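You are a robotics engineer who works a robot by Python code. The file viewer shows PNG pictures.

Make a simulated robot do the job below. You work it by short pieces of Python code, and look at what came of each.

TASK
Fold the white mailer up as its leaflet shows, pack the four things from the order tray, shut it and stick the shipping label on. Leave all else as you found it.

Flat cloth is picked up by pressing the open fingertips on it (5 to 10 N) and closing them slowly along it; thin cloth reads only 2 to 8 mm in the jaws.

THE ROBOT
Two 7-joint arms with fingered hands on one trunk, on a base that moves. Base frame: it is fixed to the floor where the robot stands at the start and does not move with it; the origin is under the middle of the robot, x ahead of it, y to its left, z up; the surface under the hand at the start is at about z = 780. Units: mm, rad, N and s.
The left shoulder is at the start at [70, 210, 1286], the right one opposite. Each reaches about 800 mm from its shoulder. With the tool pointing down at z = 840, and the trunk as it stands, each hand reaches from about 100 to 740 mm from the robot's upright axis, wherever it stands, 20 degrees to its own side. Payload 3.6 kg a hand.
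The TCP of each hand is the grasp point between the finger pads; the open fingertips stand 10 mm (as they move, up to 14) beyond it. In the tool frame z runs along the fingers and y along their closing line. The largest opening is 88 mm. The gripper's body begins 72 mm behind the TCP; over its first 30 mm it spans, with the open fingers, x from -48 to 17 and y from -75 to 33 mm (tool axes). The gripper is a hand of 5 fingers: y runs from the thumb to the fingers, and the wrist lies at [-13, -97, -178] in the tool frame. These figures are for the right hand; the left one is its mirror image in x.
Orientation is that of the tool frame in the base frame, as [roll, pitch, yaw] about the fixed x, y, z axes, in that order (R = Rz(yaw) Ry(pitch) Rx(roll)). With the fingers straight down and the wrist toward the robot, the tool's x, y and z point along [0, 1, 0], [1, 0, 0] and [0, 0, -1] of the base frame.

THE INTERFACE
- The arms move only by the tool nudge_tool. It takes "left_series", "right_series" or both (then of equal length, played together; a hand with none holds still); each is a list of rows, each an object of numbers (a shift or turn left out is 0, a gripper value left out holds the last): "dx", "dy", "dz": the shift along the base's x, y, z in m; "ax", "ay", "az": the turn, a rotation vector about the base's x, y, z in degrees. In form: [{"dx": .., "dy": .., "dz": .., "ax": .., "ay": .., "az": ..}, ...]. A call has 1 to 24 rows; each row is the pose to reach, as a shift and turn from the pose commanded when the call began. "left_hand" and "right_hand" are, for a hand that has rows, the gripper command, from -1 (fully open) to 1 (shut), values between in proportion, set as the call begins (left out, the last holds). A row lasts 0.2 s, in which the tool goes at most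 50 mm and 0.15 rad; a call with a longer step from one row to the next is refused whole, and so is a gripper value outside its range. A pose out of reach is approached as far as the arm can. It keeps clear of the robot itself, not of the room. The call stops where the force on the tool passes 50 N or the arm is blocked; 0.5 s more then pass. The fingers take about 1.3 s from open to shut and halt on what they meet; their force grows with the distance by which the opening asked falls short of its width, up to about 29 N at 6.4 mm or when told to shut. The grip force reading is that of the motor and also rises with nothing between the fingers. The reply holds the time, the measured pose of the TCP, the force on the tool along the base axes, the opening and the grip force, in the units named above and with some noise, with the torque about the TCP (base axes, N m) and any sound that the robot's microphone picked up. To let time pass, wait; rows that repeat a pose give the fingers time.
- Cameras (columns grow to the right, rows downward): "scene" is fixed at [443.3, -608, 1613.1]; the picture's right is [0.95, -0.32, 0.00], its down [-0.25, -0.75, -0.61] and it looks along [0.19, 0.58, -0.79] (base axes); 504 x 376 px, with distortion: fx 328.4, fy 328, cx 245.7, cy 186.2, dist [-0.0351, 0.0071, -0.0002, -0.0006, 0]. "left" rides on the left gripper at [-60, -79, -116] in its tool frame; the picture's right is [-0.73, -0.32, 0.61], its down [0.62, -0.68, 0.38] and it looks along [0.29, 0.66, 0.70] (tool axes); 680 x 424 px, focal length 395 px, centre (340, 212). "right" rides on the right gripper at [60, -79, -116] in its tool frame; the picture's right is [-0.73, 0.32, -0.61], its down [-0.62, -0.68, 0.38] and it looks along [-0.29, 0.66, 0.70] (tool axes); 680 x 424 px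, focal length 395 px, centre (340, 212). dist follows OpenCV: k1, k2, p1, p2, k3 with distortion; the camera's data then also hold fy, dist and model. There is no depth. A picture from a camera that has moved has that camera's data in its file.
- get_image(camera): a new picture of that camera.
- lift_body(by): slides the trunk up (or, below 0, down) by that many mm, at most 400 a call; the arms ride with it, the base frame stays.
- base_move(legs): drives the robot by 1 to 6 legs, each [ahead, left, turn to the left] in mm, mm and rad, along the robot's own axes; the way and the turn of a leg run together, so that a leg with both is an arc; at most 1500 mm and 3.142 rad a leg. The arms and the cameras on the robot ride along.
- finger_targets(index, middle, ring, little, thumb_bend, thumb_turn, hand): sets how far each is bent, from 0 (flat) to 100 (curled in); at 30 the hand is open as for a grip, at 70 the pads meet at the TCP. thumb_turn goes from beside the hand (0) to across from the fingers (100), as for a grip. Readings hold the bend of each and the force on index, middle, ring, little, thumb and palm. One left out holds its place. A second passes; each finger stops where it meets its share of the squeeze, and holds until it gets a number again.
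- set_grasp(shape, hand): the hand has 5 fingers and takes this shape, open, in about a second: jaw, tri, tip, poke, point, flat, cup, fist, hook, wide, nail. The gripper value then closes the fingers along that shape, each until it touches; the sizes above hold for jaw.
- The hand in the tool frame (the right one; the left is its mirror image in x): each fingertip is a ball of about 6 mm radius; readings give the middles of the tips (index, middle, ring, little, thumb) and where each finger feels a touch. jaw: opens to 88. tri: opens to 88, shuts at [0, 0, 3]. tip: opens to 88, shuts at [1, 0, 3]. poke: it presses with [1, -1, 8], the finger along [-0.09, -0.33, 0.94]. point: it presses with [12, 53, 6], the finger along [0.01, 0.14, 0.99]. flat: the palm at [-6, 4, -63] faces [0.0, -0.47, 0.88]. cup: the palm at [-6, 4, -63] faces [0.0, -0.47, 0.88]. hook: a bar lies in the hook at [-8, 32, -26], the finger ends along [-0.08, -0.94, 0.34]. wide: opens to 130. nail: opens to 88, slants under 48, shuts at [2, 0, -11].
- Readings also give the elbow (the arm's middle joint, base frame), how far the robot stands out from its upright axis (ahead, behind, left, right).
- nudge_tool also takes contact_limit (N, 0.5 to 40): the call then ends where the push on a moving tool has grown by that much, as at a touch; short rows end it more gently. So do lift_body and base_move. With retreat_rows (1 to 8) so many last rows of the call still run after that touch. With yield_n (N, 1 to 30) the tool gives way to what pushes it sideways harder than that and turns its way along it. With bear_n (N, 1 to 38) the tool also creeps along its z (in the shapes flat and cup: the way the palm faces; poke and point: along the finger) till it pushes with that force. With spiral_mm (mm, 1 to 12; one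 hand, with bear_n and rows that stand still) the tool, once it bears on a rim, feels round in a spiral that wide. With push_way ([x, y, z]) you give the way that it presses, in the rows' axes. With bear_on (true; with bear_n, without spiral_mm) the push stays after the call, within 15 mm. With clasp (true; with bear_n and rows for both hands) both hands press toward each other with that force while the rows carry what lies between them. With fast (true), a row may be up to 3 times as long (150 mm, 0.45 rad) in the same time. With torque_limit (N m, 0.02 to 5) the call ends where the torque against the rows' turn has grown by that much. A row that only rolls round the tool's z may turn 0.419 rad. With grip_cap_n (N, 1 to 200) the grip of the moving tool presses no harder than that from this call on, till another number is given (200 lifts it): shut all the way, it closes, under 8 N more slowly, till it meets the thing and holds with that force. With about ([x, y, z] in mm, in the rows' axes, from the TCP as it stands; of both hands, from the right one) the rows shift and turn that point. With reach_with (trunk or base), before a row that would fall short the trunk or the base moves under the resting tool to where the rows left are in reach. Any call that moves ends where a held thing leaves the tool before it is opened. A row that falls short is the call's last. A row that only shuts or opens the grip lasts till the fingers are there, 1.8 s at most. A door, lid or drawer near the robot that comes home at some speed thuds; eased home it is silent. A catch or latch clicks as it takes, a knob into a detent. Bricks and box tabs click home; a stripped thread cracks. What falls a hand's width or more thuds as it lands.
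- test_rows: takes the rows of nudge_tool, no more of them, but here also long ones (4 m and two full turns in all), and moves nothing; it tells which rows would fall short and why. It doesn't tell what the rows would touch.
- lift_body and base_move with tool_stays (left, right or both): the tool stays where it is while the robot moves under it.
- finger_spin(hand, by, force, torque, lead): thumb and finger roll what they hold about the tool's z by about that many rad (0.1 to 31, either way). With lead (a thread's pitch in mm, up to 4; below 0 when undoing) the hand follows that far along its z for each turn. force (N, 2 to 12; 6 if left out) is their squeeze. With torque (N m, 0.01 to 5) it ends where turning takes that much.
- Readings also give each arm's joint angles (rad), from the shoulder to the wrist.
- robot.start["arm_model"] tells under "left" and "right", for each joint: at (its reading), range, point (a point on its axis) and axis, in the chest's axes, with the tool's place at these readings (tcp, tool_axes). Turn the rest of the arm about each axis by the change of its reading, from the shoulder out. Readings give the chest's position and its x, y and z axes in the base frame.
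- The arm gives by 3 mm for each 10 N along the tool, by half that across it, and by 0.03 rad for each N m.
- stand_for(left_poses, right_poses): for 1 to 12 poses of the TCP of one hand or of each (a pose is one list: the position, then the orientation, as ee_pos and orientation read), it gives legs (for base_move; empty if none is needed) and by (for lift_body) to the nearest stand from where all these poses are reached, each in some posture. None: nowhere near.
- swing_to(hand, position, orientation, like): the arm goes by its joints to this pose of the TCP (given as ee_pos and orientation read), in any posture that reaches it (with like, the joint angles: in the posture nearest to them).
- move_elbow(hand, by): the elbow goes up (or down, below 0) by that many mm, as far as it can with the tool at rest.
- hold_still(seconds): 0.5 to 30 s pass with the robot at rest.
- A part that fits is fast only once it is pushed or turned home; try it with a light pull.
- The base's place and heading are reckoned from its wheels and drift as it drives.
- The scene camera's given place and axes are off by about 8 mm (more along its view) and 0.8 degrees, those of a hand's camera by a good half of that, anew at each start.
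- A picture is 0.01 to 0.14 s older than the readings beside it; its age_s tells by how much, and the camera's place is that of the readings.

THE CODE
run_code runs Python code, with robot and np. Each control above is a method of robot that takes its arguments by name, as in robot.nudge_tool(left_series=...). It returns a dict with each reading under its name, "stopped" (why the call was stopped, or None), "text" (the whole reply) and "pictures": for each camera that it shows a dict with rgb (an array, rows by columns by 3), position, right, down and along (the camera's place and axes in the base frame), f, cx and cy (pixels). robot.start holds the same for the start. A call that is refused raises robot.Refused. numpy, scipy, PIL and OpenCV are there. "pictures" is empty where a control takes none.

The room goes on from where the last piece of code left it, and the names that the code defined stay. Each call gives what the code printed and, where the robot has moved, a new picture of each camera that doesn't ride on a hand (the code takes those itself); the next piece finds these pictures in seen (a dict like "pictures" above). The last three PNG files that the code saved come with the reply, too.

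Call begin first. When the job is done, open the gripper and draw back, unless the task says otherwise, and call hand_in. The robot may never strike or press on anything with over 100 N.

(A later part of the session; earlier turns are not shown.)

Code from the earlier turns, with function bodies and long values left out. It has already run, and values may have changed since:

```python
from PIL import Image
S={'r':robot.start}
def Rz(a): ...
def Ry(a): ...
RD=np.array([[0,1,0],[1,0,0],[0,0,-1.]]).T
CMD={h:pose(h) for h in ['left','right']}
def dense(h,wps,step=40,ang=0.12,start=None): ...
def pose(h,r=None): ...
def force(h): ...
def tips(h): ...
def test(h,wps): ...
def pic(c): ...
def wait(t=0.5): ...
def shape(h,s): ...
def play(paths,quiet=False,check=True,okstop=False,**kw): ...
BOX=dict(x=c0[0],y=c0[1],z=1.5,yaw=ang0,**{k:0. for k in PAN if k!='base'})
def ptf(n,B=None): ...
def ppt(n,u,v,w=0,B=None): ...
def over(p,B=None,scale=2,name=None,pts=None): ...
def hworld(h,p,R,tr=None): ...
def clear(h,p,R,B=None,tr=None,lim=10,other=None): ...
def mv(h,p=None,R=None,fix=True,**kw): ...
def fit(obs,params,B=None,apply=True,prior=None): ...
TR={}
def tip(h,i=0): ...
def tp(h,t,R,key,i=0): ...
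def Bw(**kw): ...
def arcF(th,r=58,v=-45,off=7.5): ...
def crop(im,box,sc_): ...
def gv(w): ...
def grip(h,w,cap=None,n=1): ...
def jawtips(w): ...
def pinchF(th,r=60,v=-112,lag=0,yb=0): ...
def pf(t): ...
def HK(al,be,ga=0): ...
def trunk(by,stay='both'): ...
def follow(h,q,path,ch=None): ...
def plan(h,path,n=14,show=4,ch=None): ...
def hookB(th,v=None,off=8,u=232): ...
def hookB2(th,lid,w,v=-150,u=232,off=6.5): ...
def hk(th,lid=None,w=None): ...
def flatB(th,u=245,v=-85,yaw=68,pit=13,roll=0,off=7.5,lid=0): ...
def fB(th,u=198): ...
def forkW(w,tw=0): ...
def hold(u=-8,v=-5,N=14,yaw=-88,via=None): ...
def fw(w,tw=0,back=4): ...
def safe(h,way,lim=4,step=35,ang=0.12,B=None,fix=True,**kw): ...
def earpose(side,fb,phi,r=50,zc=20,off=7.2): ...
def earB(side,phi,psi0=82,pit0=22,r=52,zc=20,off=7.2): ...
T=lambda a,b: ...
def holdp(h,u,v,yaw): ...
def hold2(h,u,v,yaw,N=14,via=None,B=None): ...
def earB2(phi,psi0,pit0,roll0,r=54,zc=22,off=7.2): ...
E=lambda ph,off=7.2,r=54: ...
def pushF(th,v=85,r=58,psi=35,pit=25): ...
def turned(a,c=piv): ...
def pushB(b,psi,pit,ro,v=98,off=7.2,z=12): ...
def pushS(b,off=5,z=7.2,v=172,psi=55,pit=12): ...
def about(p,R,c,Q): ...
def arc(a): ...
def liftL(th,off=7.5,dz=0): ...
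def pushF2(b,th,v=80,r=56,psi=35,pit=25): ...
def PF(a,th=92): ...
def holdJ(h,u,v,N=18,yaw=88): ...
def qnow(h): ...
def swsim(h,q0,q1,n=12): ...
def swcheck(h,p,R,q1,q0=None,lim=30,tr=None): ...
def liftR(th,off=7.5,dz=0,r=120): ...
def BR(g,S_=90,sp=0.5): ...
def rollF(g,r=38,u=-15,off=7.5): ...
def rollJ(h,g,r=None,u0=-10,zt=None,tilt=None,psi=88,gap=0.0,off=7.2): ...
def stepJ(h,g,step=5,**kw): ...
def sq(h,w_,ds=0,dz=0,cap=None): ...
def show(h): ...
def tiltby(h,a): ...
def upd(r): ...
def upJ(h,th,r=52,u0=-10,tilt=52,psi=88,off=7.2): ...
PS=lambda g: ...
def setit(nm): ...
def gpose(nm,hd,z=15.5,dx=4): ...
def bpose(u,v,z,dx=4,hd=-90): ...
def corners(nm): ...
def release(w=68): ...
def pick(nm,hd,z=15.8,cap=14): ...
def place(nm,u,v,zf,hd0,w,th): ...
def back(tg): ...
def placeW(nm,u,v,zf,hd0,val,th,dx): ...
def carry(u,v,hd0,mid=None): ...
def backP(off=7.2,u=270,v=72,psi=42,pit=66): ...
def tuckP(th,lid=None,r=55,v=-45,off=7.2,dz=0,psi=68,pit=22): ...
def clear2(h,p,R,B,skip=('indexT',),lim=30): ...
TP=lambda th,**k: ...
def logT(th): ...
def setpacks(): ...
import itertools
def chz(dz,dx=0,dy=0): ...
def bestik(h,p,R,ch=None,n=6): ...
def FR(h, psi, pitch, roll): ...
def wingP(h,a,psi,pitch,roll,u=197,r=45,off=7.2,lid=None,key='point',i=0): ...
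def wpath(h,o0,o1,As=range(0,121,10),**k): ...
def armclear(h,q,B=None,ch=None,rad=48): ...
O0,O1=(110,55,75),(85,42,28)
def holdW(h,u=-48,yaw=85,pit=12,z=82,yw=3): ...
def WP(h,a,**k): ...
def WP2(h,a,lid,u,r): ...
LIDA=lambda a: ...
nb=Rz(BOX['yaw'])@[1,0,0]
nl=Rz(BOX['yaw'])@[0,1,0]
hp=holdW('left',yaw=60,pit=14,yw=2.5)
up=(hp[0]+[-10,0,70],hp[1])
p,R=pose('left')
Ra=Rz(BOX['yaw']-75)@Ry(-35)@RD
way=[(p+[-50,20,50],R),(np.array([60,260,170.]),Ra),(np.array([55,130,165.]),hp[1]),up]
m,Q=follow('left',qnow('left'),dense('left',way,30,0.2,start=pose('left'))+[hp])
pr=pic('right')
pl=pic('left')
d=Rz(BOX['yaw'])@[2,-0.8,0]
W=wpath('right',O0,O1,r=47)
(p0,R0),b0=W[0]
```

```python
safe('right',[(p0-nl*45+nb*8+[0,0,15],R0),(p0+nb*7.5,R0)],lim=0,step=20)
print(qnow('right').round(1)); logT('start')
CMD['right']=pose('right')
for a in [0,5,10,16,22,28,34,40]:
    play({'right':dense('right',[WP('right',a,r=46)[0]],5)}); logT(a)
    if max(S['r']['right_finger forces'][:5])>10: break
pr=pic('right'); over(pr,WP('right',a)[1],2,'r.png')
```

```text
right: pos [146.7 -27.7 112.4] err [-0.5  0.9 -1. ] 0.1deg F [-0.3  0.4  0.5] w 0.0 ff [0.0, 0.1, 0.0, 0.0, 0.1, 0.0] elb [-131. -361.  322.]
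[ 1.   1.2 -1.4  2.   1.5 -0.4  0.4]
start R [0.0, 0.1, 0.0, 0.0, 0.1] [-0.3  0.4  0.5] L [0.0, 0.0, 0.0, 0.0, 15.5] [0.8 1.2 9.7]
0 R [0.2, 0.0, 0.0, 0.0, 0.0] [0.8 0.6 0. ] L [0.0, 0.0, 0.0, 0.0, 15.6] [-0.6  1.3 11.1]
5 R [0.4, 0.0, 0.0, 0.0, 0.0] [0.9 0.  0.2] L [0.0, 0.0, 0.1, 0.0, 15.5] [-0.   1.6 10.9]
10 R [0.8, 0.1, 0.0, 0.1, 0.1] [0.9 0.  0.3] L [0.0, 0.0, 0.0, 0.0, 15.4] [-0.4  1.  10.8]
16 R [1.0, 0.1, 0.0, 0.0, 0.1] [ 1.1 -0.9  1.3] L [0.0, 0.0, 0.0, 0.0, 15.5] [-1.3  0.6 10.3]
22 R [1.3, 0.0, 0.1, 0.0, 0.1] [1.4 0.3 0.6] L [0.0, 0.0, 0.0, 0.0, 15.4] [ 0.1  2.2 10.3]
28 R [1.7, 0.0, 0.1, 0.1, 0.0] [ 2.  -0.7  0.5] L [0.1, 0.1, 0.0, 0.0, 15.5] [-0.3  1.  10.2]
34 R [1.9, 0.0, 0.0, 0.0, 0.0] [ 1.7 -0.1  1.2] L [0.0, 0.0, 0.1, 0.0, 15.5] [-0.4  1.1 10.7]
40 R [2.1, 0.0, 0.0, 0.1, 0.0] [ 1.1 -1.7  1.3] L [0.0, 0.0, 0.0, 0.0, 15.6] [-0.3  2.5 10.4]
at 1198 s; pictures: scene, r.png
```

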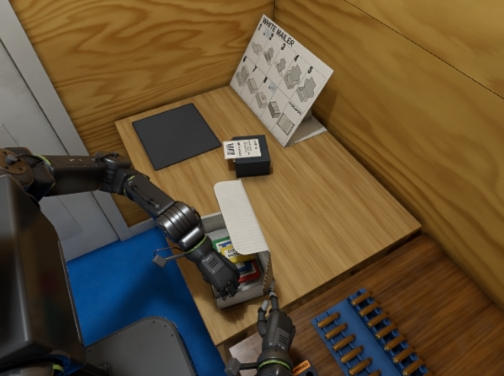

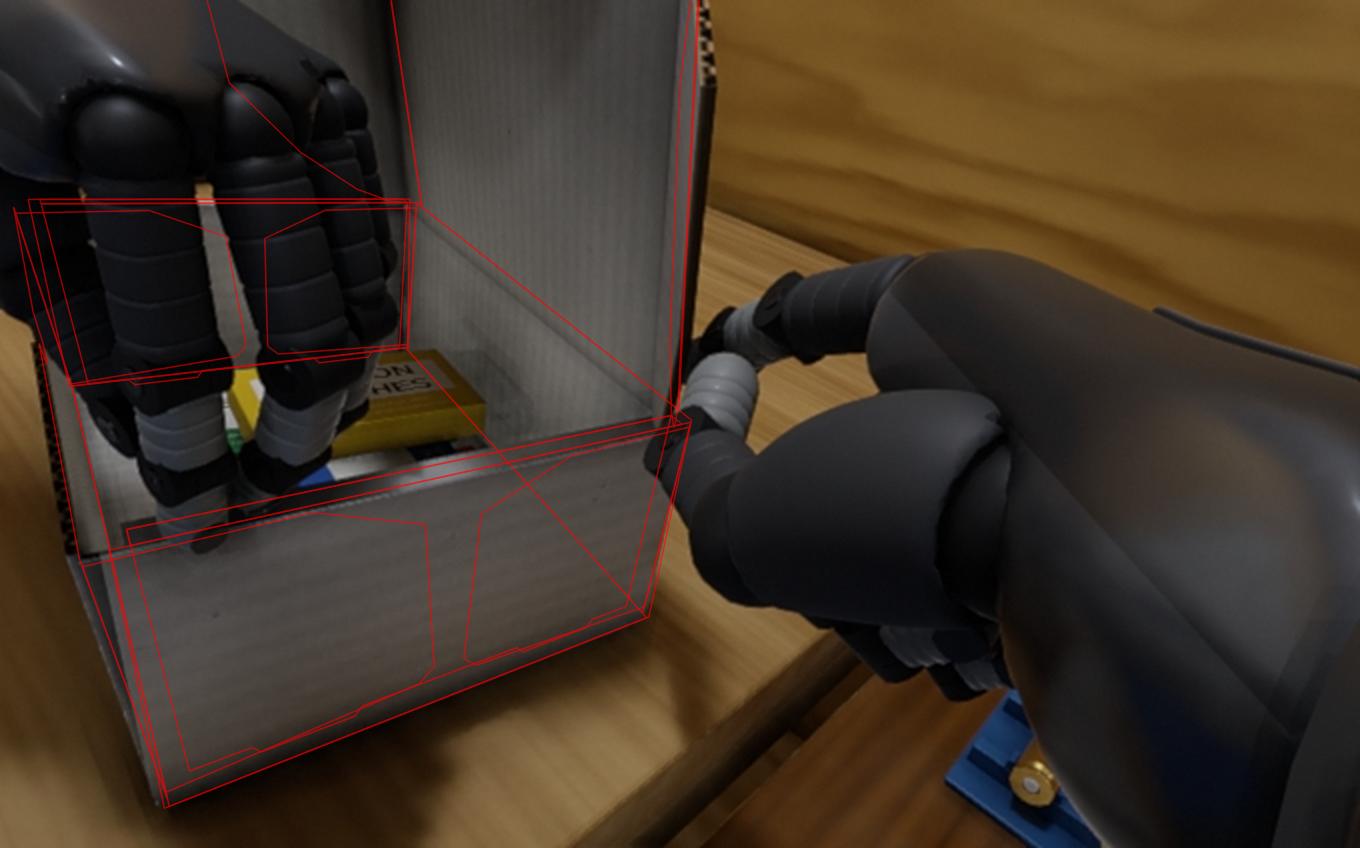

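```python
for a in [46,52,58,65,72,80,90,96,102,108,114,120]:
    rr=np.interp(a,[46,90],[46,43.5]); uu=np.interp(a,[46,90],[197,201])
    w,b=WP('right',a,r=rr,u=uu)
    c=clear('left',*pose('left'),B=b,lim=5,other=hworld('right',*w,TR['point']))
    if 'other' in c and c['other'][1]<6: print(c); break
    play({'right':dense('right',[w],5)}); logT(a)
    if max(S['r']['right_finger forces'][:5])>8: break
pr=pic('right'); over(pr,b,2,'r.png')
wait(2)
for a in [112,104,98,92,87,82,77]:
    w,b=WP('right',a,r=43.5,u=201)
    play({'right':dense('right',[w],5)}); Rl,tl=ptf('lid',b); print(a,S['r']['right_finger forces'][:5],(Rl.T@(tip('right')-tl)).round(1))
p,R=pose('right'); mv('right',p-nl*50+[0,0,20],R)
pr=pic('right'); over(pr,Bw(wR=87,lid=5),2,'r2.png')
```

```text
46 R [2.3, 0.0, 0.0, 0.0, 0.0] [ 1.1 -1.6  0.2] L [0.0, 0.0, 0.0, 0.1, 15.5] [-0.3  2.2 10. ]
52 R [2.5, 0.0, 0.0, 0.0, 0.0] [ 1.  -2.6  1.5] L [0.0, 0.1, 0.0, 0.0, 15.5] [0.1 1.2 9.8]
58 R [2.2, 0.0, 0.0, 0.1, 0.0] [ 0.7 -2.1 -0.6] L [0.0, 0.0, 0.0, 0.0, 15.6] [-0.5  2.  10.4]
65 R [2.5, 0.1, 0.0, 0.1, 0.0] [ 1.  -1.7 -1.6] L [0.0, 0.0, 0.1, 0.0, 15.7] [-1.   3.2 10.3]
72 R [2.4, 0.0, 0.1, 0.0, 0.1] [ 0.4 -3.3 -0.4] L [0.0, 0.0, 0.0, 0.0, 15.5] [ 0.7  2.3 10.2]
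80 R [2.3, 0.1, 0.0, 0.0, 0.0] [ 1.  -2.4 -0.4] L [0.0, 0.0, 0.0, 0.0, 15.4] [-0.5  2.1 10.5]
90 R [2.2, 0.0, 0.1, 0.0, 0.0] [-0.  -2.2  0.5] L [0.1, 0.0, 0.1, 0.0, 15.3] [-0.3  1.  11.1]
96 R [2.0, 0.0, 0.0, 0.0, 0.0] [-0.1 -1.7 -0.1] L [0.0, 0.0, 0.0, 0.0, 15.3] [-0.3  1.4  9.4]
102 R [1.8, 0.1, 0.0, 0.0, 0.0] [ 0.1 -1.7  0.4] L [0.1, 0.0, 0.0, 0.1, 15.0] [-0.3  1.9  9.9]
108 R [1.6, 0.0, 0.0, 0.0, 0.1] [ 0.9 -0.6 -0.2] L [0.0, 0.1, 0.1, 0.0, 15.1] [-0.4  1.1 10.6]
114 R [1.7, 0.0, 0.0, 0.0, 0.0] [ 0.4 -1.8 -0.3] L [0.0, 0.1, 0.0, 0.0, 14.8] [ 0.1  2.  10.1]
120 R [2.5, 0.0, 0.0, 0.0, 0.0] [-1.2 -2.5 -0.3] L [0.1, 0.0, 0.0, 0.1, 14.9] [ 0.1  1.  10. ]
112 [0.8, 0.0, 0.1, 0.0, 0.1] [201.  -95.6  44.8]
104 [0.9, 0.0, 0.0, 0.1, 0.0] [ 199.9 -101.6   46. ]
98 [0.4, 0.1, 0.1, 0.0, 0.0] [ 201.9 -105.5   44.5]
92 [0.2, 0.0, 0.0, 0.0, 0.0] [ 200.4 -110.3   44.1]
87 [0.0, 0.1, 0.0, 0.0, 0.0] [ 200.2 -112.8   43.8]
82 [0.1, 0.0, 0.0, 0.0, 0.1] [ 200.7 -118.1   43.3]
77 [0.1, 0.0, 0.1, 0.1, 0.0] [ 199.1 -120.6   42.8]
right: pos [ 95.6 -38.6 110.7] err [-0.2  0.  -1.6] 0.6deg F [-0.3  0.7  0. ] w 81.1 ff [0.0, 0.0, 0.0, 0.0, 0.1, 0.1] elb [-216. -366.  263.]
at 1219 s; pictures: scene, r.png, r2.png
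```

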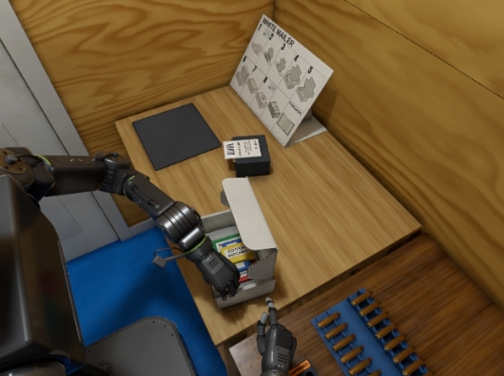

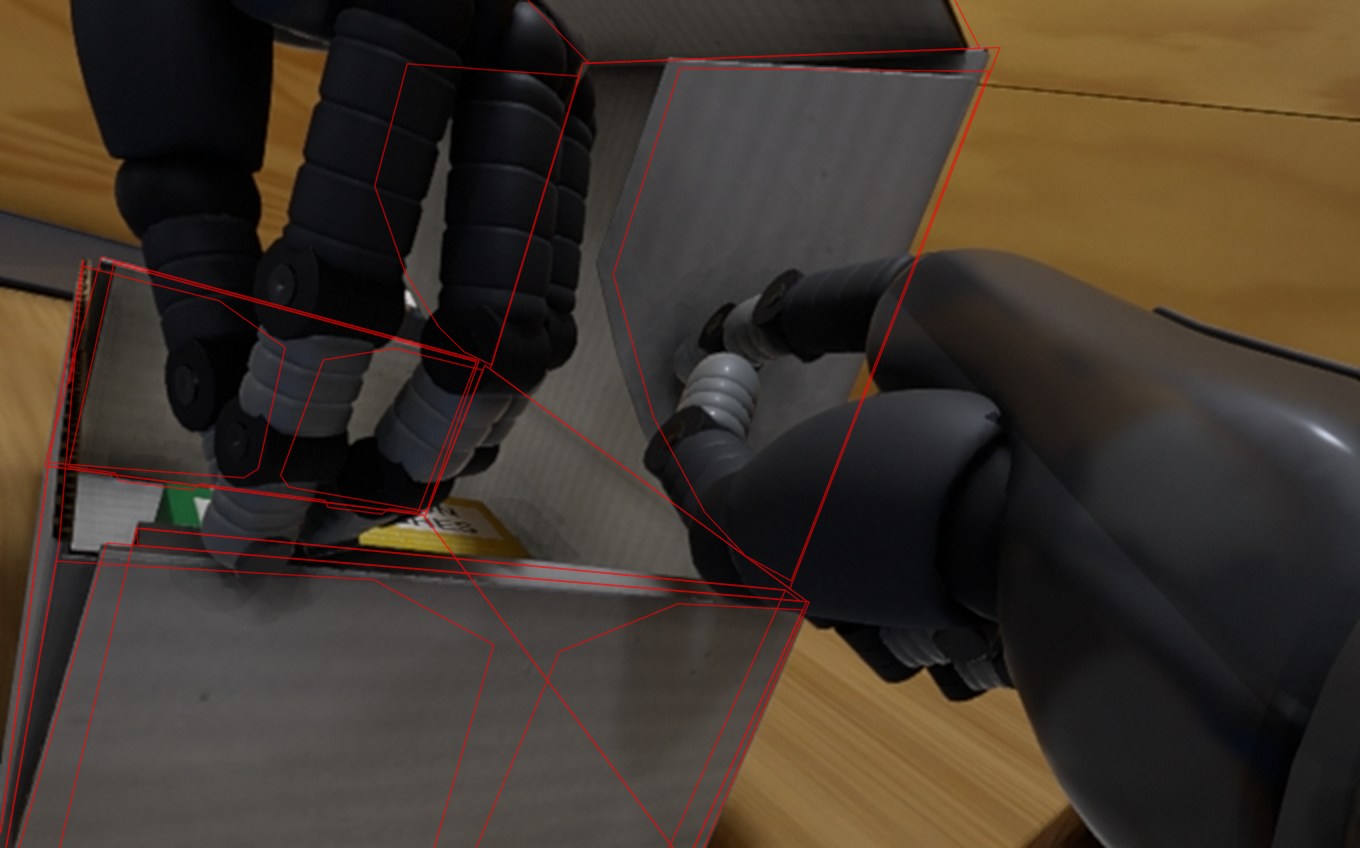

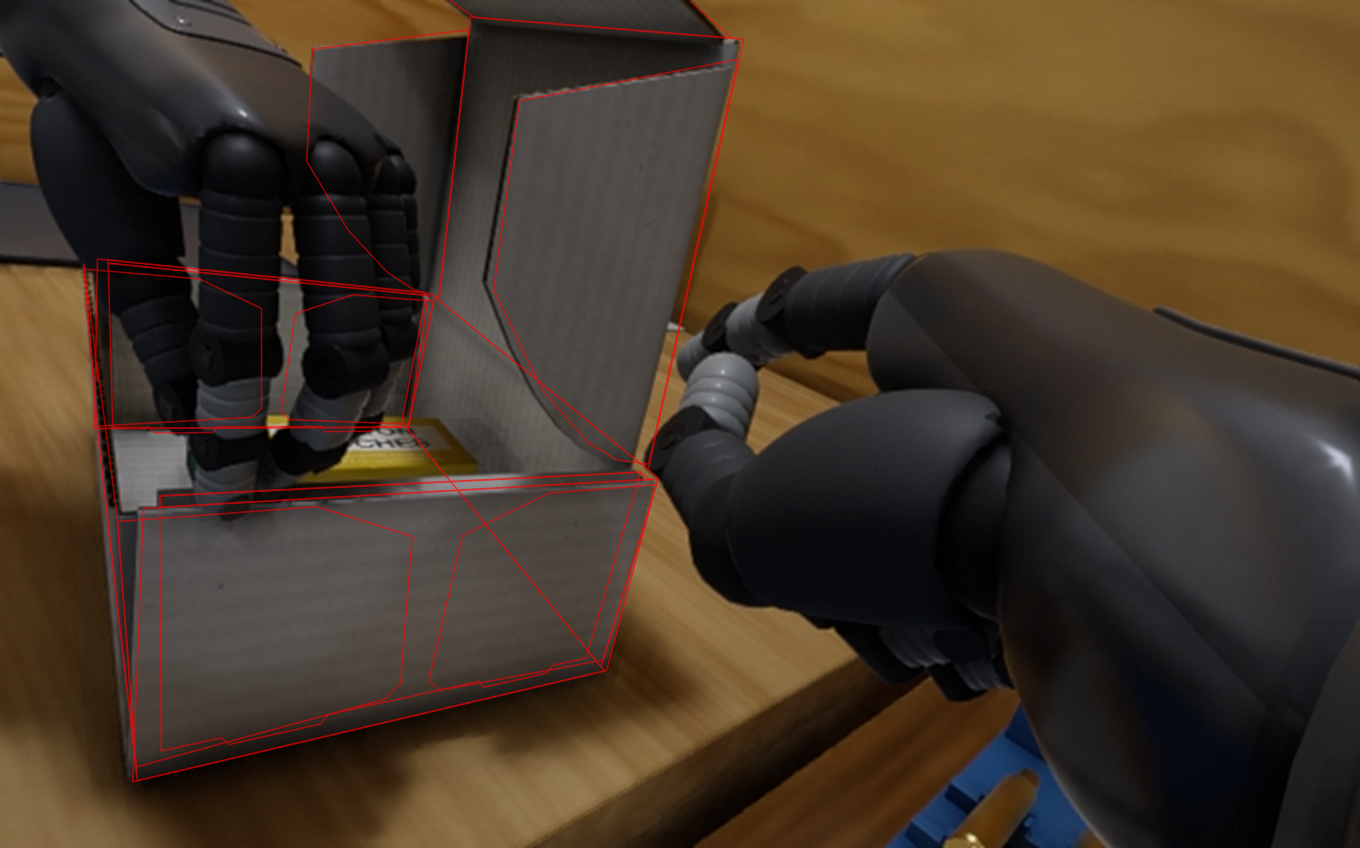

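```python
BOX['wR']=88; BOX['wL']=88; BOX['lid']=5
p,R=pose('left'); mv('left',p+[0,0,15],R,step=5,fix=False); mv('left',p+[-15,30,80],R,fix=False)
shape('left','point')
out=[]
for v,z in [(-60,35),(-80,35)]:
  for psi,pitch,roll in itertools.product([100,115,130],[50,65,80],[0,25,50]):
    w=tp('right',ppt('B',71.5+z,v,-7.5),FR('right',psi,pitch,roll),'point')
    c=clear2('right',*w,BOX)
    if c[0]>2:
        s,q,P=bestik('right',*w,n=3); out.append((round(s,2),c,v,psi,pitch,roll,q.round(1).tolist()))
out.sort(key=lambda x:x[0])
for o in out[:12]: print(o)
print(qnow('right').round(1))
pr=pic('right'); over(pr,None,2,'r.png')
pl=pic('left'); over(pl,None,2,'l.png')
```

```text
left: pos [ 57.1  65.1 100.1] err [-0.8  1.1 -5. ] 0.5deg F [-0.  -0.1 -0.4] w 0.2 ff [0.0, 0.1, 0.1, 0.0, 0.0, 0.0] elb [-65. 467. 180.]
left: pos [ 43.1  94.2 169.4] err [ 0.2  0.2 -0.7] 0.4deg F [-0.2  0.4  0.1] w 0.2 ff [0.0, 0.1, 0.0, 0.0, 0.0, 0.0] elb [-51. 492. 207.]
(np.float64(-0.33), (2.6, 'SR', 'thumbT'), -80, 115, 50, 25, [1.2, 0.5, -2.2, 0.9, 0.4, 1.1, 1.1])
(np.float64(-0.25), (3.5, 'B', 'index2'), -80, 130, 65, 25, [1.3, 0.4, -2.0, 0.8, -0.2, 1.2, 1.3])
(np.float64(-0.24), (3.5, 'B', 'index2'), -60, 130, 65, 25, [1.2, 0.4, -1.7, 0.8, -0.4, 1.2, 1.4])
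(np.float64(-0.16), (3.0, 'B', 'index2'), -60, 115, 65, 0, [1.2, 0.3, -2.0, 0.7, -0.2, 1.2, 1.1])
(np.float64(-0.15), (3.0, 'B', 'index2'), -80, 115, 65, 0, [1.2, 0.4, -1.9, 0.7, -0.2, 1.3, 1.1])
(np.float64(-0.03), (2.9, 'B', 'index2'), -60, 130, 80, 0, [1.4, 0.1, -2.1, 0.5, 2.8, -1.4, -2.1])
(np.float64(-0.03), (2.9, 'B', 'index2'), -80, 130, 80, 0, [1.3, 0.2, -2.0, 0.6, -0.4, 1.4, 1.1])
(np.float64(12.85), (4.9, 'B', 'index2'), -60, 130, 50, 25, [1.1, 0.3, -1.9, 0.5, -0.0, 1.4, 1.2])
(np.float64(13.59), (4.9, 'B', 'index2'), -80, 130, 50, 25, [1.1, 0.3, -2.0, 0.6, -0.0, 1.4, 1.2])
(np.float64(17.37), (4.0, 'B', 'index2'), -60, 115, 50, 0, [1.1, 0.3, -1.9, 0.5, -0.0, 1.4, 1.0])
(np.float64(18.08), (4.0, 'B', 'index2'), -80, 115, 50, 0, [1.1, 0.3, -1.9, 0.6, -0.0, 1.4, 0.9])
(np.float64(26.0), (4.6, 'B', 'index2'), -80, 130, 65, 0, [1.3, 0.2, -2.3, 0.6, -0.0, 1.4, 0.9])
[ 0.1  1.2 -0.6  2.1  2.3 -0.3 -0.9]
at 1224 s; pictures: scene, r.png, l.png
```

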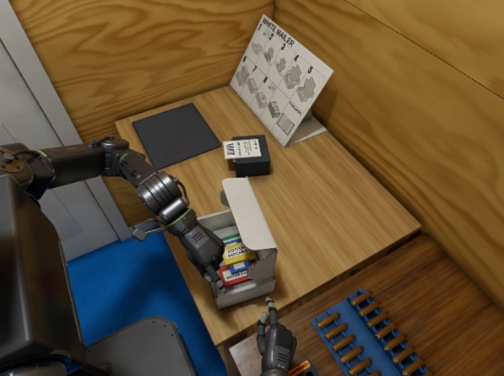

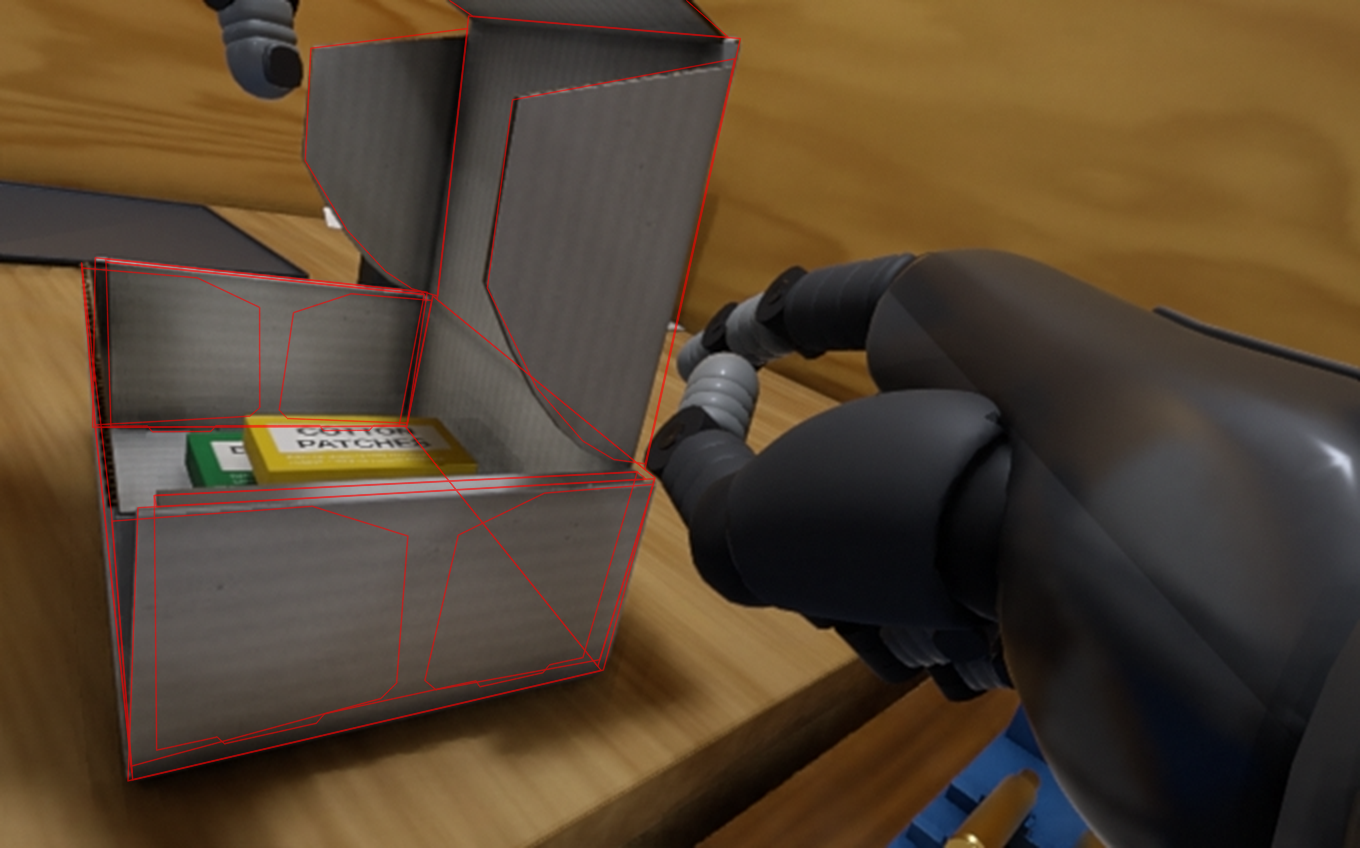

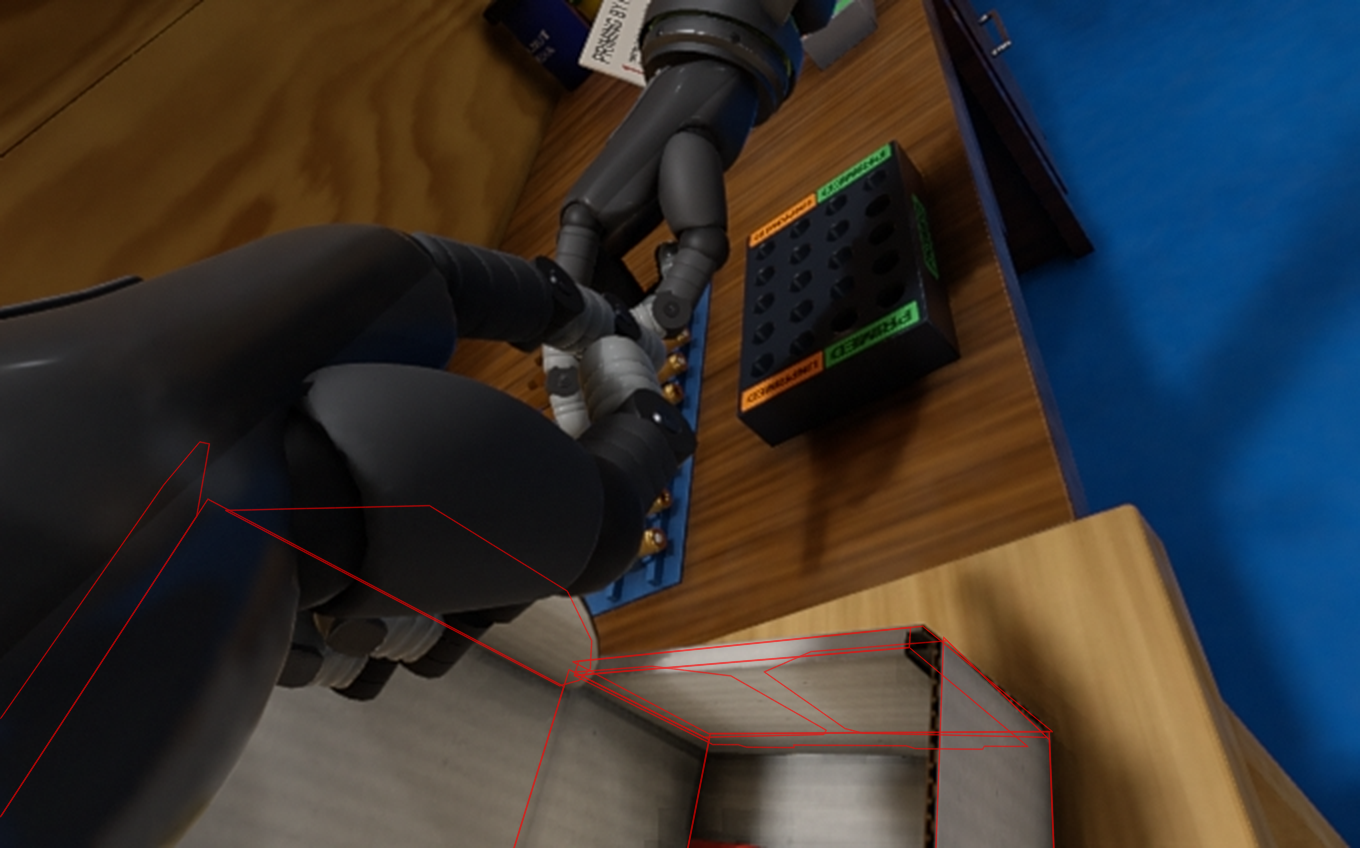

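```python
THP=lambda lid: np.interp(lid,[5,10,20,45,55,60,66,73],[73,86,90,92,96,102,102,98])
def closeP(lid,th=None,psi=45,pitch=50,roll=0,v=-50,r0=46,off=7.2):
    th=THP(lid) if th is None else th
    b=Bw(lid=lid,tuck=th); r=r0-6*np.radians(lid+th-78)
    return tp('left',ppt('tuck',289.5+r,v,-off,b),FR('left',psi,pitch,roll),'point'),b
L=[5,10,20,30,40,50,60,66,72]
for psi,pitch,roll in [(45,50,0),(55,50,20),(40,55,20),(55,45,0),(60,50,-20)]:
    W=[closeP(l,psi=psi,pitch=pitch,roll=roll) for l in L]
    print(psi,pitch,roll,[clear2('left',*w,b) for w,b in W][::2]); o=plan('left',[w for w,b in W],n=6,show=1)
for l in L:
    w,b=closeP(l); Rb,tb=ptf('base'); print(l,b['tuck'],(Rb.T@(ppt('tuck',361,0,-1.5,b)-tb)).round(1),(Rb.T@(w[0]+w[1]@(TR['point'][0]*[-1,1,1])-tb)).round(1))
print(Rb.T@(ppt('F',-149,50,1.5)-tb))
```

```text
45 50 0 [(-7.0, 'tuck', 'ring2'), (2.0, 'tuck', 'ring1'), (7.6, 'tuck', 'index2'), (6.6, 'tuck', 'index2'), (6.0, 'tuck', 'index2')]
0.14 [0.2, 0.5, -0.3, 2.3, -2.2, 0.9, 2.9] [-0.3, 0.7, -0.5, 2.2, -2.0, 0.4, 2.4] [-160.  464.  126.]
55 50 20 [(-7.7, 'tuck', 'little1'), (-1.3, 'tuck', 'ring1'), (7.2, 'tuck', 'index2'), (6.3, 'tuck', 'index2'), (5.7, 'tuck', 'index2')]
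0.11 [0.1, 0.3, -0.2, 2.3, 0.9, -1.1, -0.1] [-0.4, 0.4, -0.3, 2.2, 1.1, -0.6, -0.6] [-179.  411.  100.]
40 55 20 [(1.1, 'tuck', 'little1'), (7.8, 'tuck', 'index2'), (8.7, 'tuck', 'index2'), (7.9, 'tuck', 'index2'), (7.3, 'tuck', 'index2')]
-1 [0.9, 0.9, -1.3, 2.5, 0.1, -0.9, 1.3] [0.9, 0.9, -1.5, 2.5, -0.1, -0.9, 1.5] [-64. 553. 272.]
55 45 0 [(-7.4, 'tuck', 'middle1'), (-6.1, 'tuck', 'ring1'), (-3.3, 'tuck', 'ring1'), (-2.9, 'tuck', 'little1'), (-2.9, 'tuck', 'little1')]
0.3 [1.3, 1.0, -1.7, 2.1, 1.2, 0.1, 0.0] [0.7, 1.0, -1.6, 2.1, 1.0, 0.3, -0.2] [-66. 577. 331.]
60 50 -20 [(-10.9, 'tuck', 'thumb1'), (-3.4, 'tuck', 'thumb2'), (-6.6, 'tuck', 'ring1'), (-8.2, 'lid', 'little1'), (-8.7, 'lid', 'palm')]
0.47 [0.8, 0.8, -0.8, 1.9, 2.0, -0.8, -1.2] [0.3, 0.9, -0.8, 1.9, 2.0, -0.7, -1.6] [-67. 530. 235.]
5 73.0 [ -0.2   0.  237.1] [ 25.9 -50.  236.2]
10 86.0 [-14.9  -0.  213.8] [ 12.1 -50.  221.2]
20 90.0 [-35.8   0.  191.3] [-10.  -50.  205.4]
30 90.8 [-53.3   0.  169.5] [-29.6 -50.  188.7]
40 91.6 [-66.6  -0.  145.1] [-46.  -50.  169.1]
50 94.0 [-73.7   0.  117.5] [-58.  -50.  146.5]
60 102.0 [-69.2  -0.   86.8] [-62.6 -50.  120.9]
66 102.0 [-69.3  -0.   71.7] [-66.1 -50.  106.9]
72 98.57142857142857 [-72.    0.   57.5] [-70.4 -50.   93.1]
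[-75.7  50.   77.4]
at 1224 s; pictures: none, as the robot has not moved
```

```python
def CP(lid,th=None,**k): return closeP(lid,th,**{**dict(psi=np.interp(lid,[5,60],[58,48]),pitch=np.interp(lid,[5,30,60],[72,62,54]),roll=np.interp(lid,[5,60],[5,8])),**k})
W=[CP(l) for l in L]; print([clear2('left',*w,b) for w,b in W])
def wallP(u=5,psi=90,pitch=55,roll=10,z=0): 
    t=ppt('base',u,-111.5); t[2]=89+z; return tp('right',t,FR('right',psi,pitch,roll),'point')
print([clear('right',*wallP(),B=Bw(lid=l,tuck=100),lim=12) for l in (50,72)])
for dz in (0,60,120):
    print(dz); plan('left',[w for w,b in W],n=8,show=2,ch=chz(dz)); plan('right',[wallP(z=30),wallP()],n=4,show=1,ch=chz(dz))
print(qnow('left').round(1))
```

```text
[(6.4, 'tuck', 'thumb2'), (8.5, 'tuck', 'index2'), (8.4, 'tuck', 'index2'), (8.1, 'tuck', 'index2'), (7.8, 'tuck', 'index2'), (7.5, 'tuck', 'index2'), (6.6, 'tuck', 'index2'), (6.1, 'tuck', 'index2'), (5.9, 'tuck', 'index2')]
[{'wR': ('indexT', 1.0), 'SR': ('indexT', 0.4), 'PR': ('indexT', 0.4), 'IR': ('indexT', 2.2)}, {'lid': ('index2', 11.8), 'wR': ('indexT', 1.9), 'SR': ('indexT', 0.4), 'PR': ('indexT', 0.4), 'IR': ('indexT', 2.2)}]
0
0.1 [0.7, 0.6, -0.6, 2.2, 1.2, -1.2, -0.1] [-0.2, 0.7, -0.5, 2.3, 0.8, -0.4, -0.2] [-62. 495. 203.]
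0.1 [0.8, 0.8, -0.8, 2.2, 1.2, -1.1, 0.0] [-0.1, 0.8, -0.7, 2.3, 0.5, -0.3, 0.1] [-55. 528. 245.]
0.68 [1.0, 1.1, -1.6, 1.9, -0.3, 0.4, 1.4] [0.9, 1.1, -1.5, 1.8, -0.3, 0.4, 1.3] [-119. -353.  303.]
60
0.24 [0.4, 0.5, -0.5, 2.1, 1.1, -1.2, -0.2] [-0.3, 0.7, -0.5, 2.1, 1.1, -0.3, -0.7] [-101.  472.  217.]
0.24 [0.6, 0.7, -0.7, 2.1, 1.1, -1.0, -0.1] [-0.1, 0.8, -0.7, 2.1, 0.8, -0.2, -0.2] [-85. 513. 258.]
0.52 [1.2, 1.0, -2.1, 1.7, 0.5, 0.5, 0.7] [1.1, 0.9, -2.0, 1.7, 0.5, 0.5, 0.6] [ -74. -330.  375.]
120
0.39 [0.9, 0.9, -1.2, 2.0, 1.1, -0.6, -0.0] [-0.0, 0.8, -0.9, 1.9, 0.4, 0.1, 0.1] [-68. 547. 377.]
0.39 [0.9, 0.9, -1.3, 2.0, 1.1, -0.6, -0.0] [-0.0, 0.8, -0.9, 1.9, 0.4, 0.1, 0.1] [-64. 549. 385.]
0.84 [0.7, 0.9, -1.5, 1.5, -0.1, 0.5, 1.0] [0.7, 0.8, -1.5, 1.4, -0.1, 0.6, 1.0] [-111. -314.  354.]
[ 0.7  0.6 -1.   2.4  0.9 -1.1  0.2]
at 1224 s; pictures: none, as the robot has not moved
```

```python
trunk(70)
(p0,R0),b0=CP(5); p,R=pose('left')
way=[(np.array([35,130,250.]),R),(np.array([60,150,290.]),R0),(p0+[0,0,40],R0),(p0+[0,0,8],R0)]
m,Q=follow('left',qnow('left'),dense('left',way,30,0.2,start=pose('left'))+[w for w,b in W]); print(m,Q[-1].round(1))
if m>0.05:
    safe('left',way,lim=4); print(qnow('left').round(1))
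    print(test('left',[w for w,b in W]) if False else '')
pr=pic('right'); over(pr,None,2,'r.png')
pl=pic('left'); over(pl,None,2,'l.png')
```

```text
None [-313.3  124.   460.1]
left: pos [ 43.8  94.4 167.7] err [0. 0. 0.] 0.0deg F [-0.7  0.5  0.2] w 0.2 ff [0.0, 0.1, 0.0, 0.0, 0.0, 0.1] elb [-87. 501. 256.]
right: pos [ 97.1 -37.7 110.6] err [0. 0. 0.] 0.0deg F [0.3 0.  0.4] w 81.1 ff [0.1, 0.0, 0.0, 0.0, 0.0, 0.0] elb [-226. -339.  285.]
0.0718632897536513 [-0.1  0.8 -0.8  2.1  0.6 -0.1 -0. ]
left: pos [137.2 158.5 231.5] err [ 1.1 -1.5  1.5] 0.3deg F [-0.6  0.  -0.2] w 0.2 ff [0.0, 0.0, 0.1, 0.1, 0.0, 0.0] elb [-74. 535. 298.]
[ 0.7  0.8 -0.9  2.1  1.2 -0.9 -0. ]
at 1229 s; pictures: scene, r.png, l.png
```

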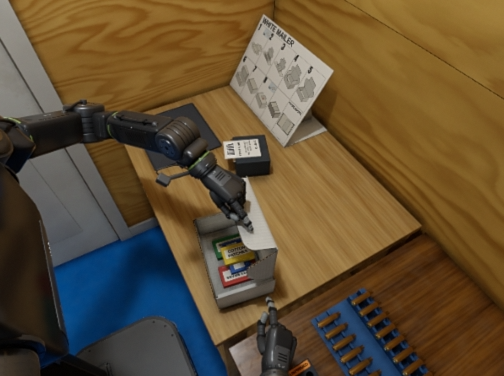

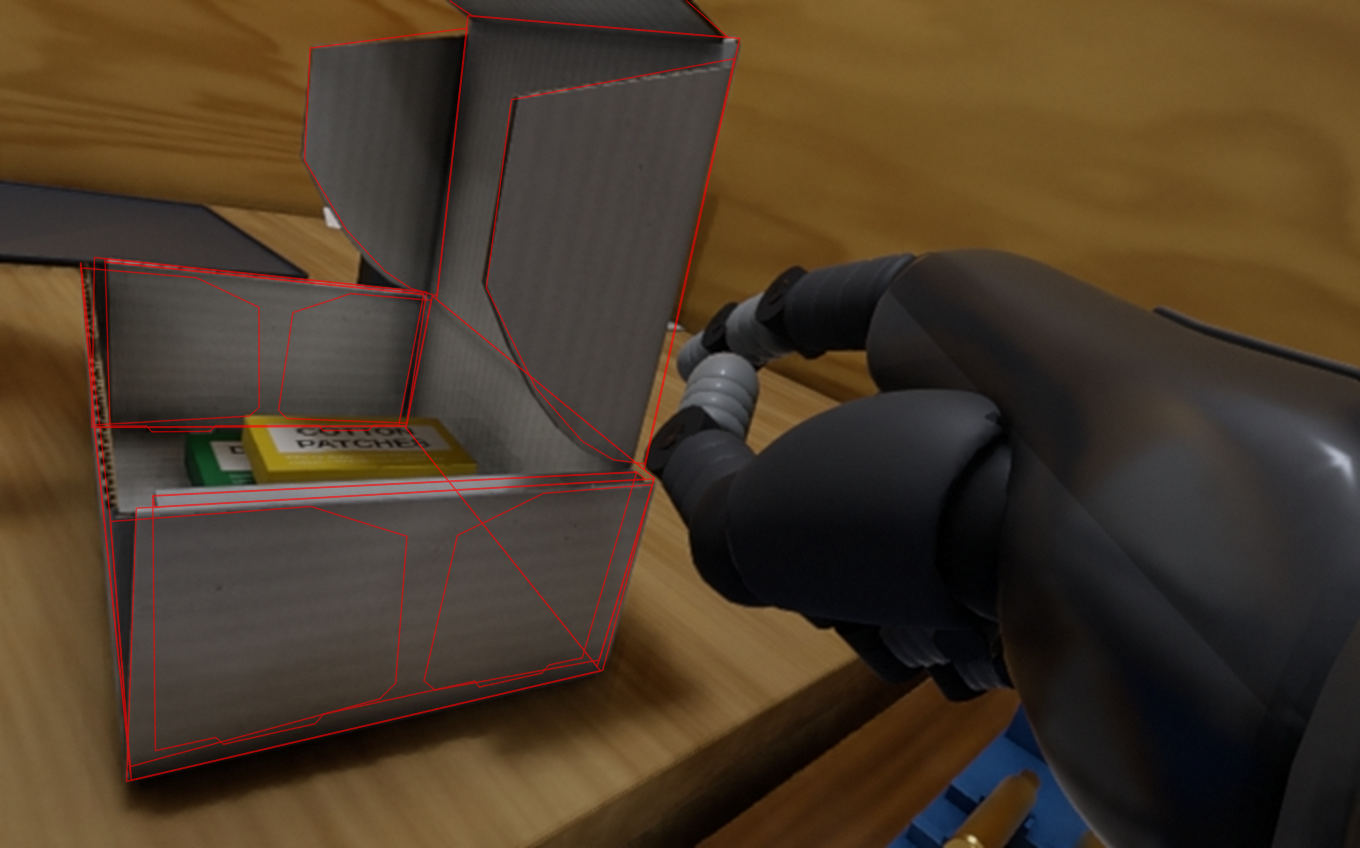

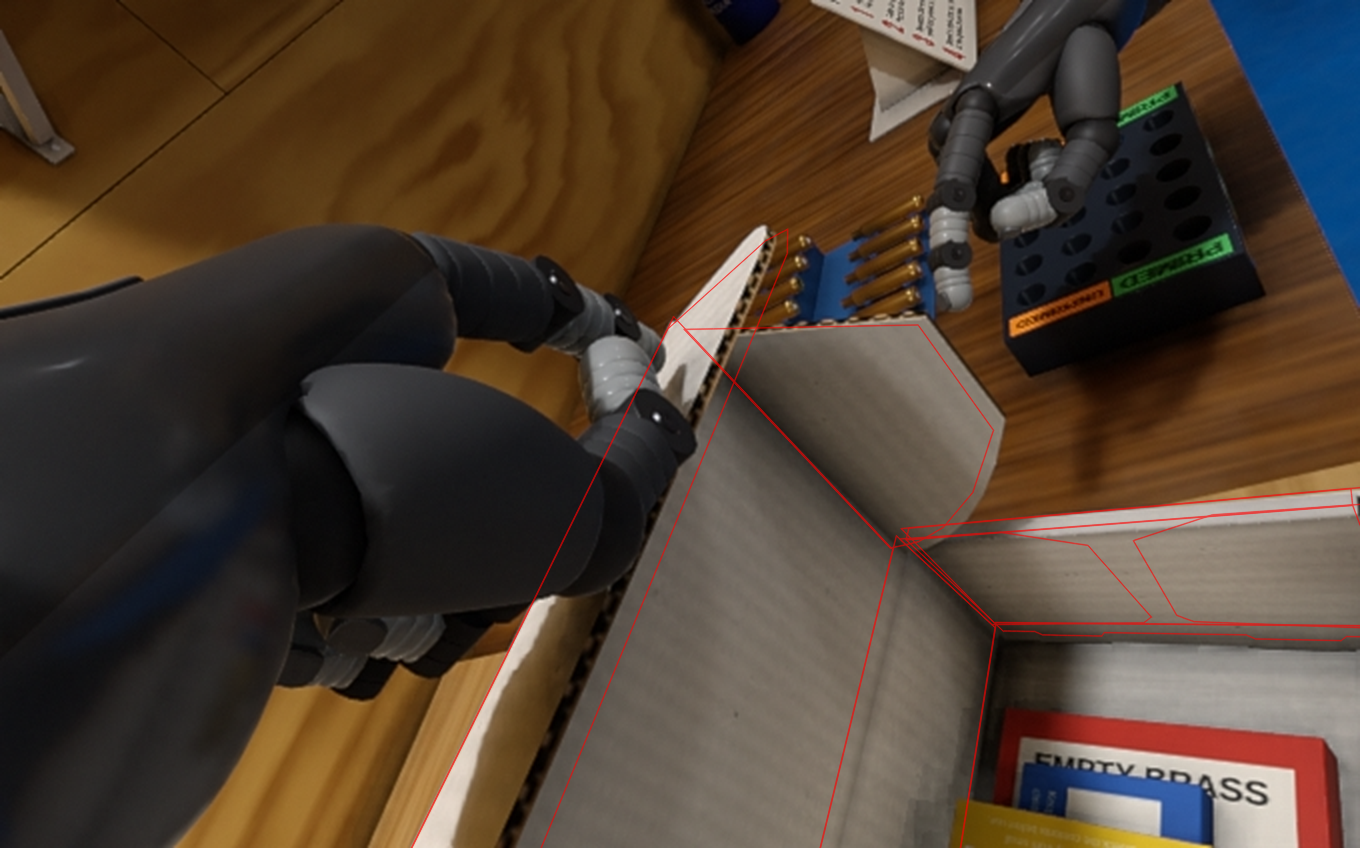

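```python
def logL(t):
    r=S['r']; Rb=Rz(BOX['yaw']); print(t,'L',r['left_finger forces'][:5],(Rb.T@force('left')).round(1),'R',r['right_finger forces'][:5],(Rb.T@force('right')).round(1))
CMD['left']=pose('left')
for l in [5,7.5,10,14,18,22,26,30]:
    play({'left':dense('left',[CP(l)[0]],5)}); logL(l)
    if S['r']['left_finger forces'][0]>8: break
b=CP(l)[1]
pr=pic('right'); over(pr,b,2,'r.png')
pl=pic('left'); over(pl,b,2,'l.png')
```

```text
5 L [1.0, 0.1, 0.1, 0.0, 0.0] [0.1 0.3 0.2] R [0.0, 0.0, 0.0, 0.0, 0.1] [ 0.4 -0.5 -0.1]
7.5 L [1.4, 0.0, 0.0, 0.0, 0.0] [-0.9 -0.2  0.8] R [0.0, 0.1, 0.0, 0.0, 0.0] [ 0.9  0.2 -0.4]
10 L [1.8, 0.0, 0.0, 0.0, 0.1] [-0.2 -1.   2.2] R [0.0, 0.0, 0.0, 0.1, 0.1] [ 0.2 -0.2 -0.3]
14 L [1.5, 0.0, 0.0, 0.0, 0.0] [ 0.  -1.1  1.5] R [0.0, 0.1, 0.0, 0.0, 0.1] [-0.1 -0.1 -0.3]
18 L [1.8, 0.0, 0.0, 0.0, 0.0] [0.3 0.7 1.4] R [0.0, 0.0, 0.1, 0.0, 0.0] [0.5 0.1 0.3]
22 L [2.3, 0.0, 0.1, 0.1, 0.0] [0.7 1.1 3. ] R [0.1, 0.0, 0.1, 0.0, 0.0] [-0.1  0.4 -0.5]
26 L [2.3, 0.0, 0.1, 0.0, 0.0] [-1.6 -0.3  1.9] R [0.1, 0.0, 0.1, 0.1, 0.0] [ 0.7 -0.2  0.1]
30 L [2.1, 0.0, 0.0, 0.0, 0.0] [0.6 0.  3.3] R [0.1, 0.1, 0.2, 0.1, 0.1] [ 0.1  0.4 -0.9]
at 1238 s; pictures: scene, r.png, l.png
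```

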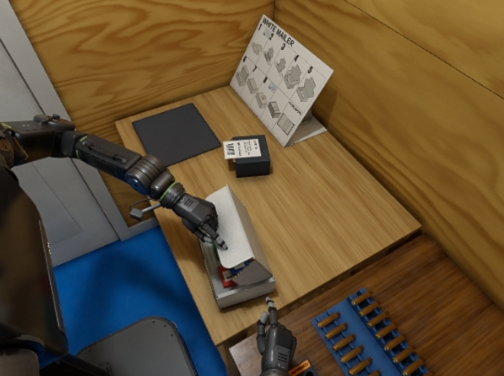

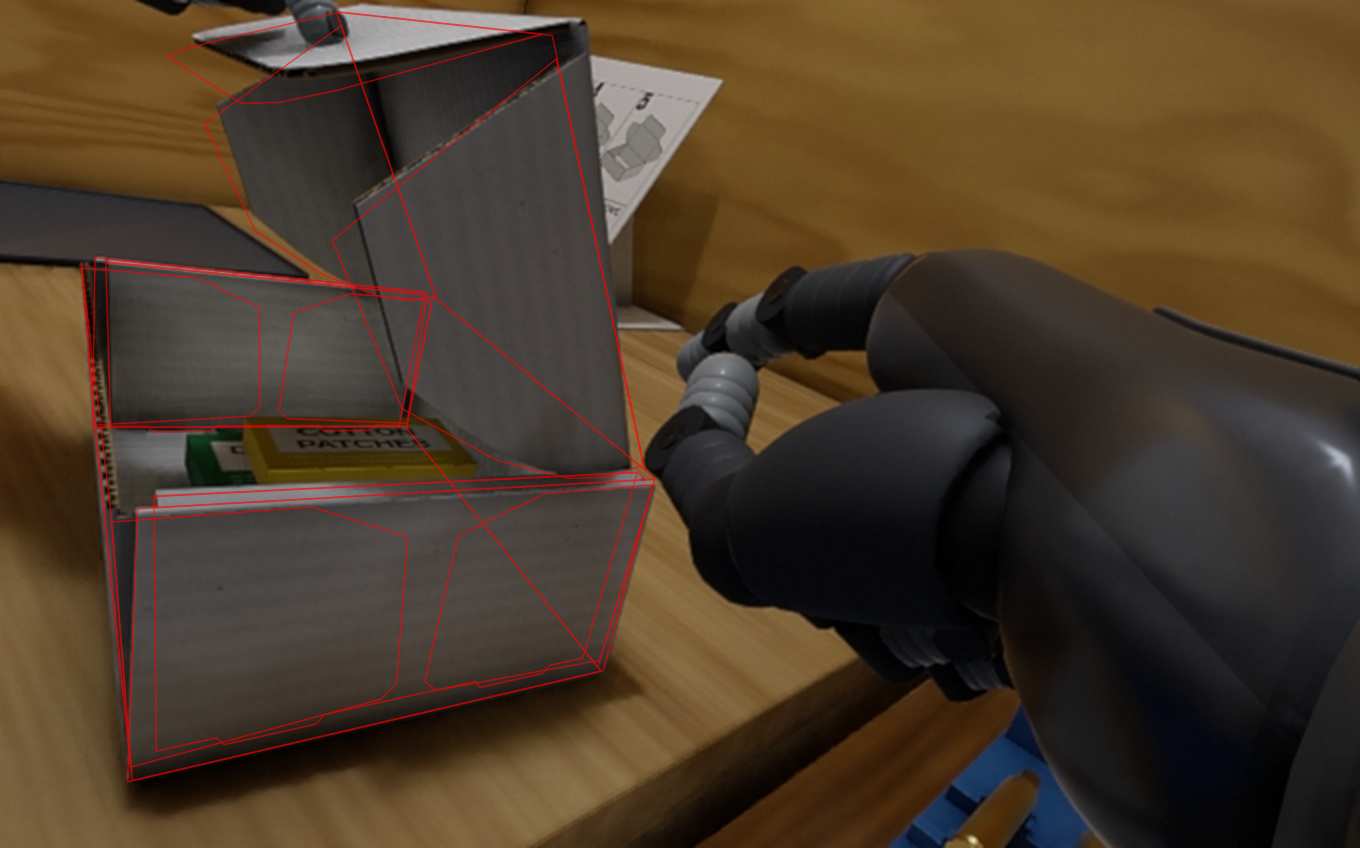

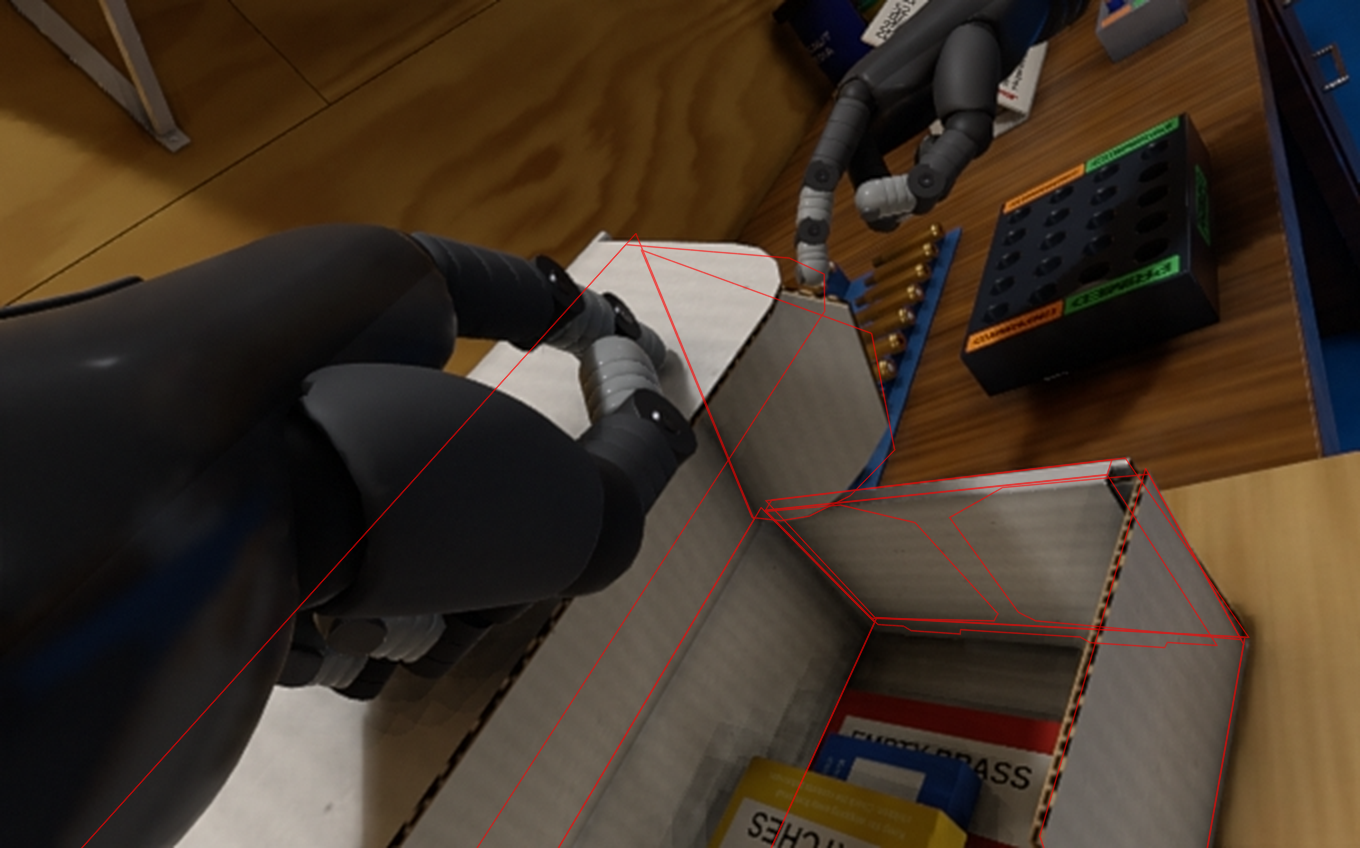

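```python
BOX.update(lid=26,tuck=92)
fit([(pr,2,[('wR',259.5,-171,(357,205)),('wR',284,-103,(586,55)),('wL',259.5,171,(218,104)),('tuck',361,-80,(285,76)),('tuck',361,80,(196,38))]),(pl,2,[('lid',289.5,-103.5,(604,235)),('tuck',361,-80,(780,290)),('wR',259.5,-171,(850,303))])],['lid','tuck','wL','wR'])
def tloc(h='left',n='tuck'):
    Rw,tw=ptf(n); return Rw.T@(tip(h)-tw)-[289.5 if n=='tuck' else 0,0,0]
print(tloc())
def zoom(p,box,name,s=6):
    Image.fromarray(p['rgb']).crop(box).resize(((box[2]-box[0])*s,(box[3]-box[1])*s),Image.LANCZOS).save(name)
zoom(pr,(110,90,340,260),'z1.png',5); zoom(pl,(350,180,500,300),'z2.png',7)
```

```text
{'lid': 25.5, 'tuck': 92.1, 'wL': 82.6, 'wR': 84.3} res [5.9 3.5 0.7 1.8 1.6 2.3 2.2 3.3]
[ 53.4 -48.3  -7.8]
at 1238 s; pictures: z1.png, z2.png
```

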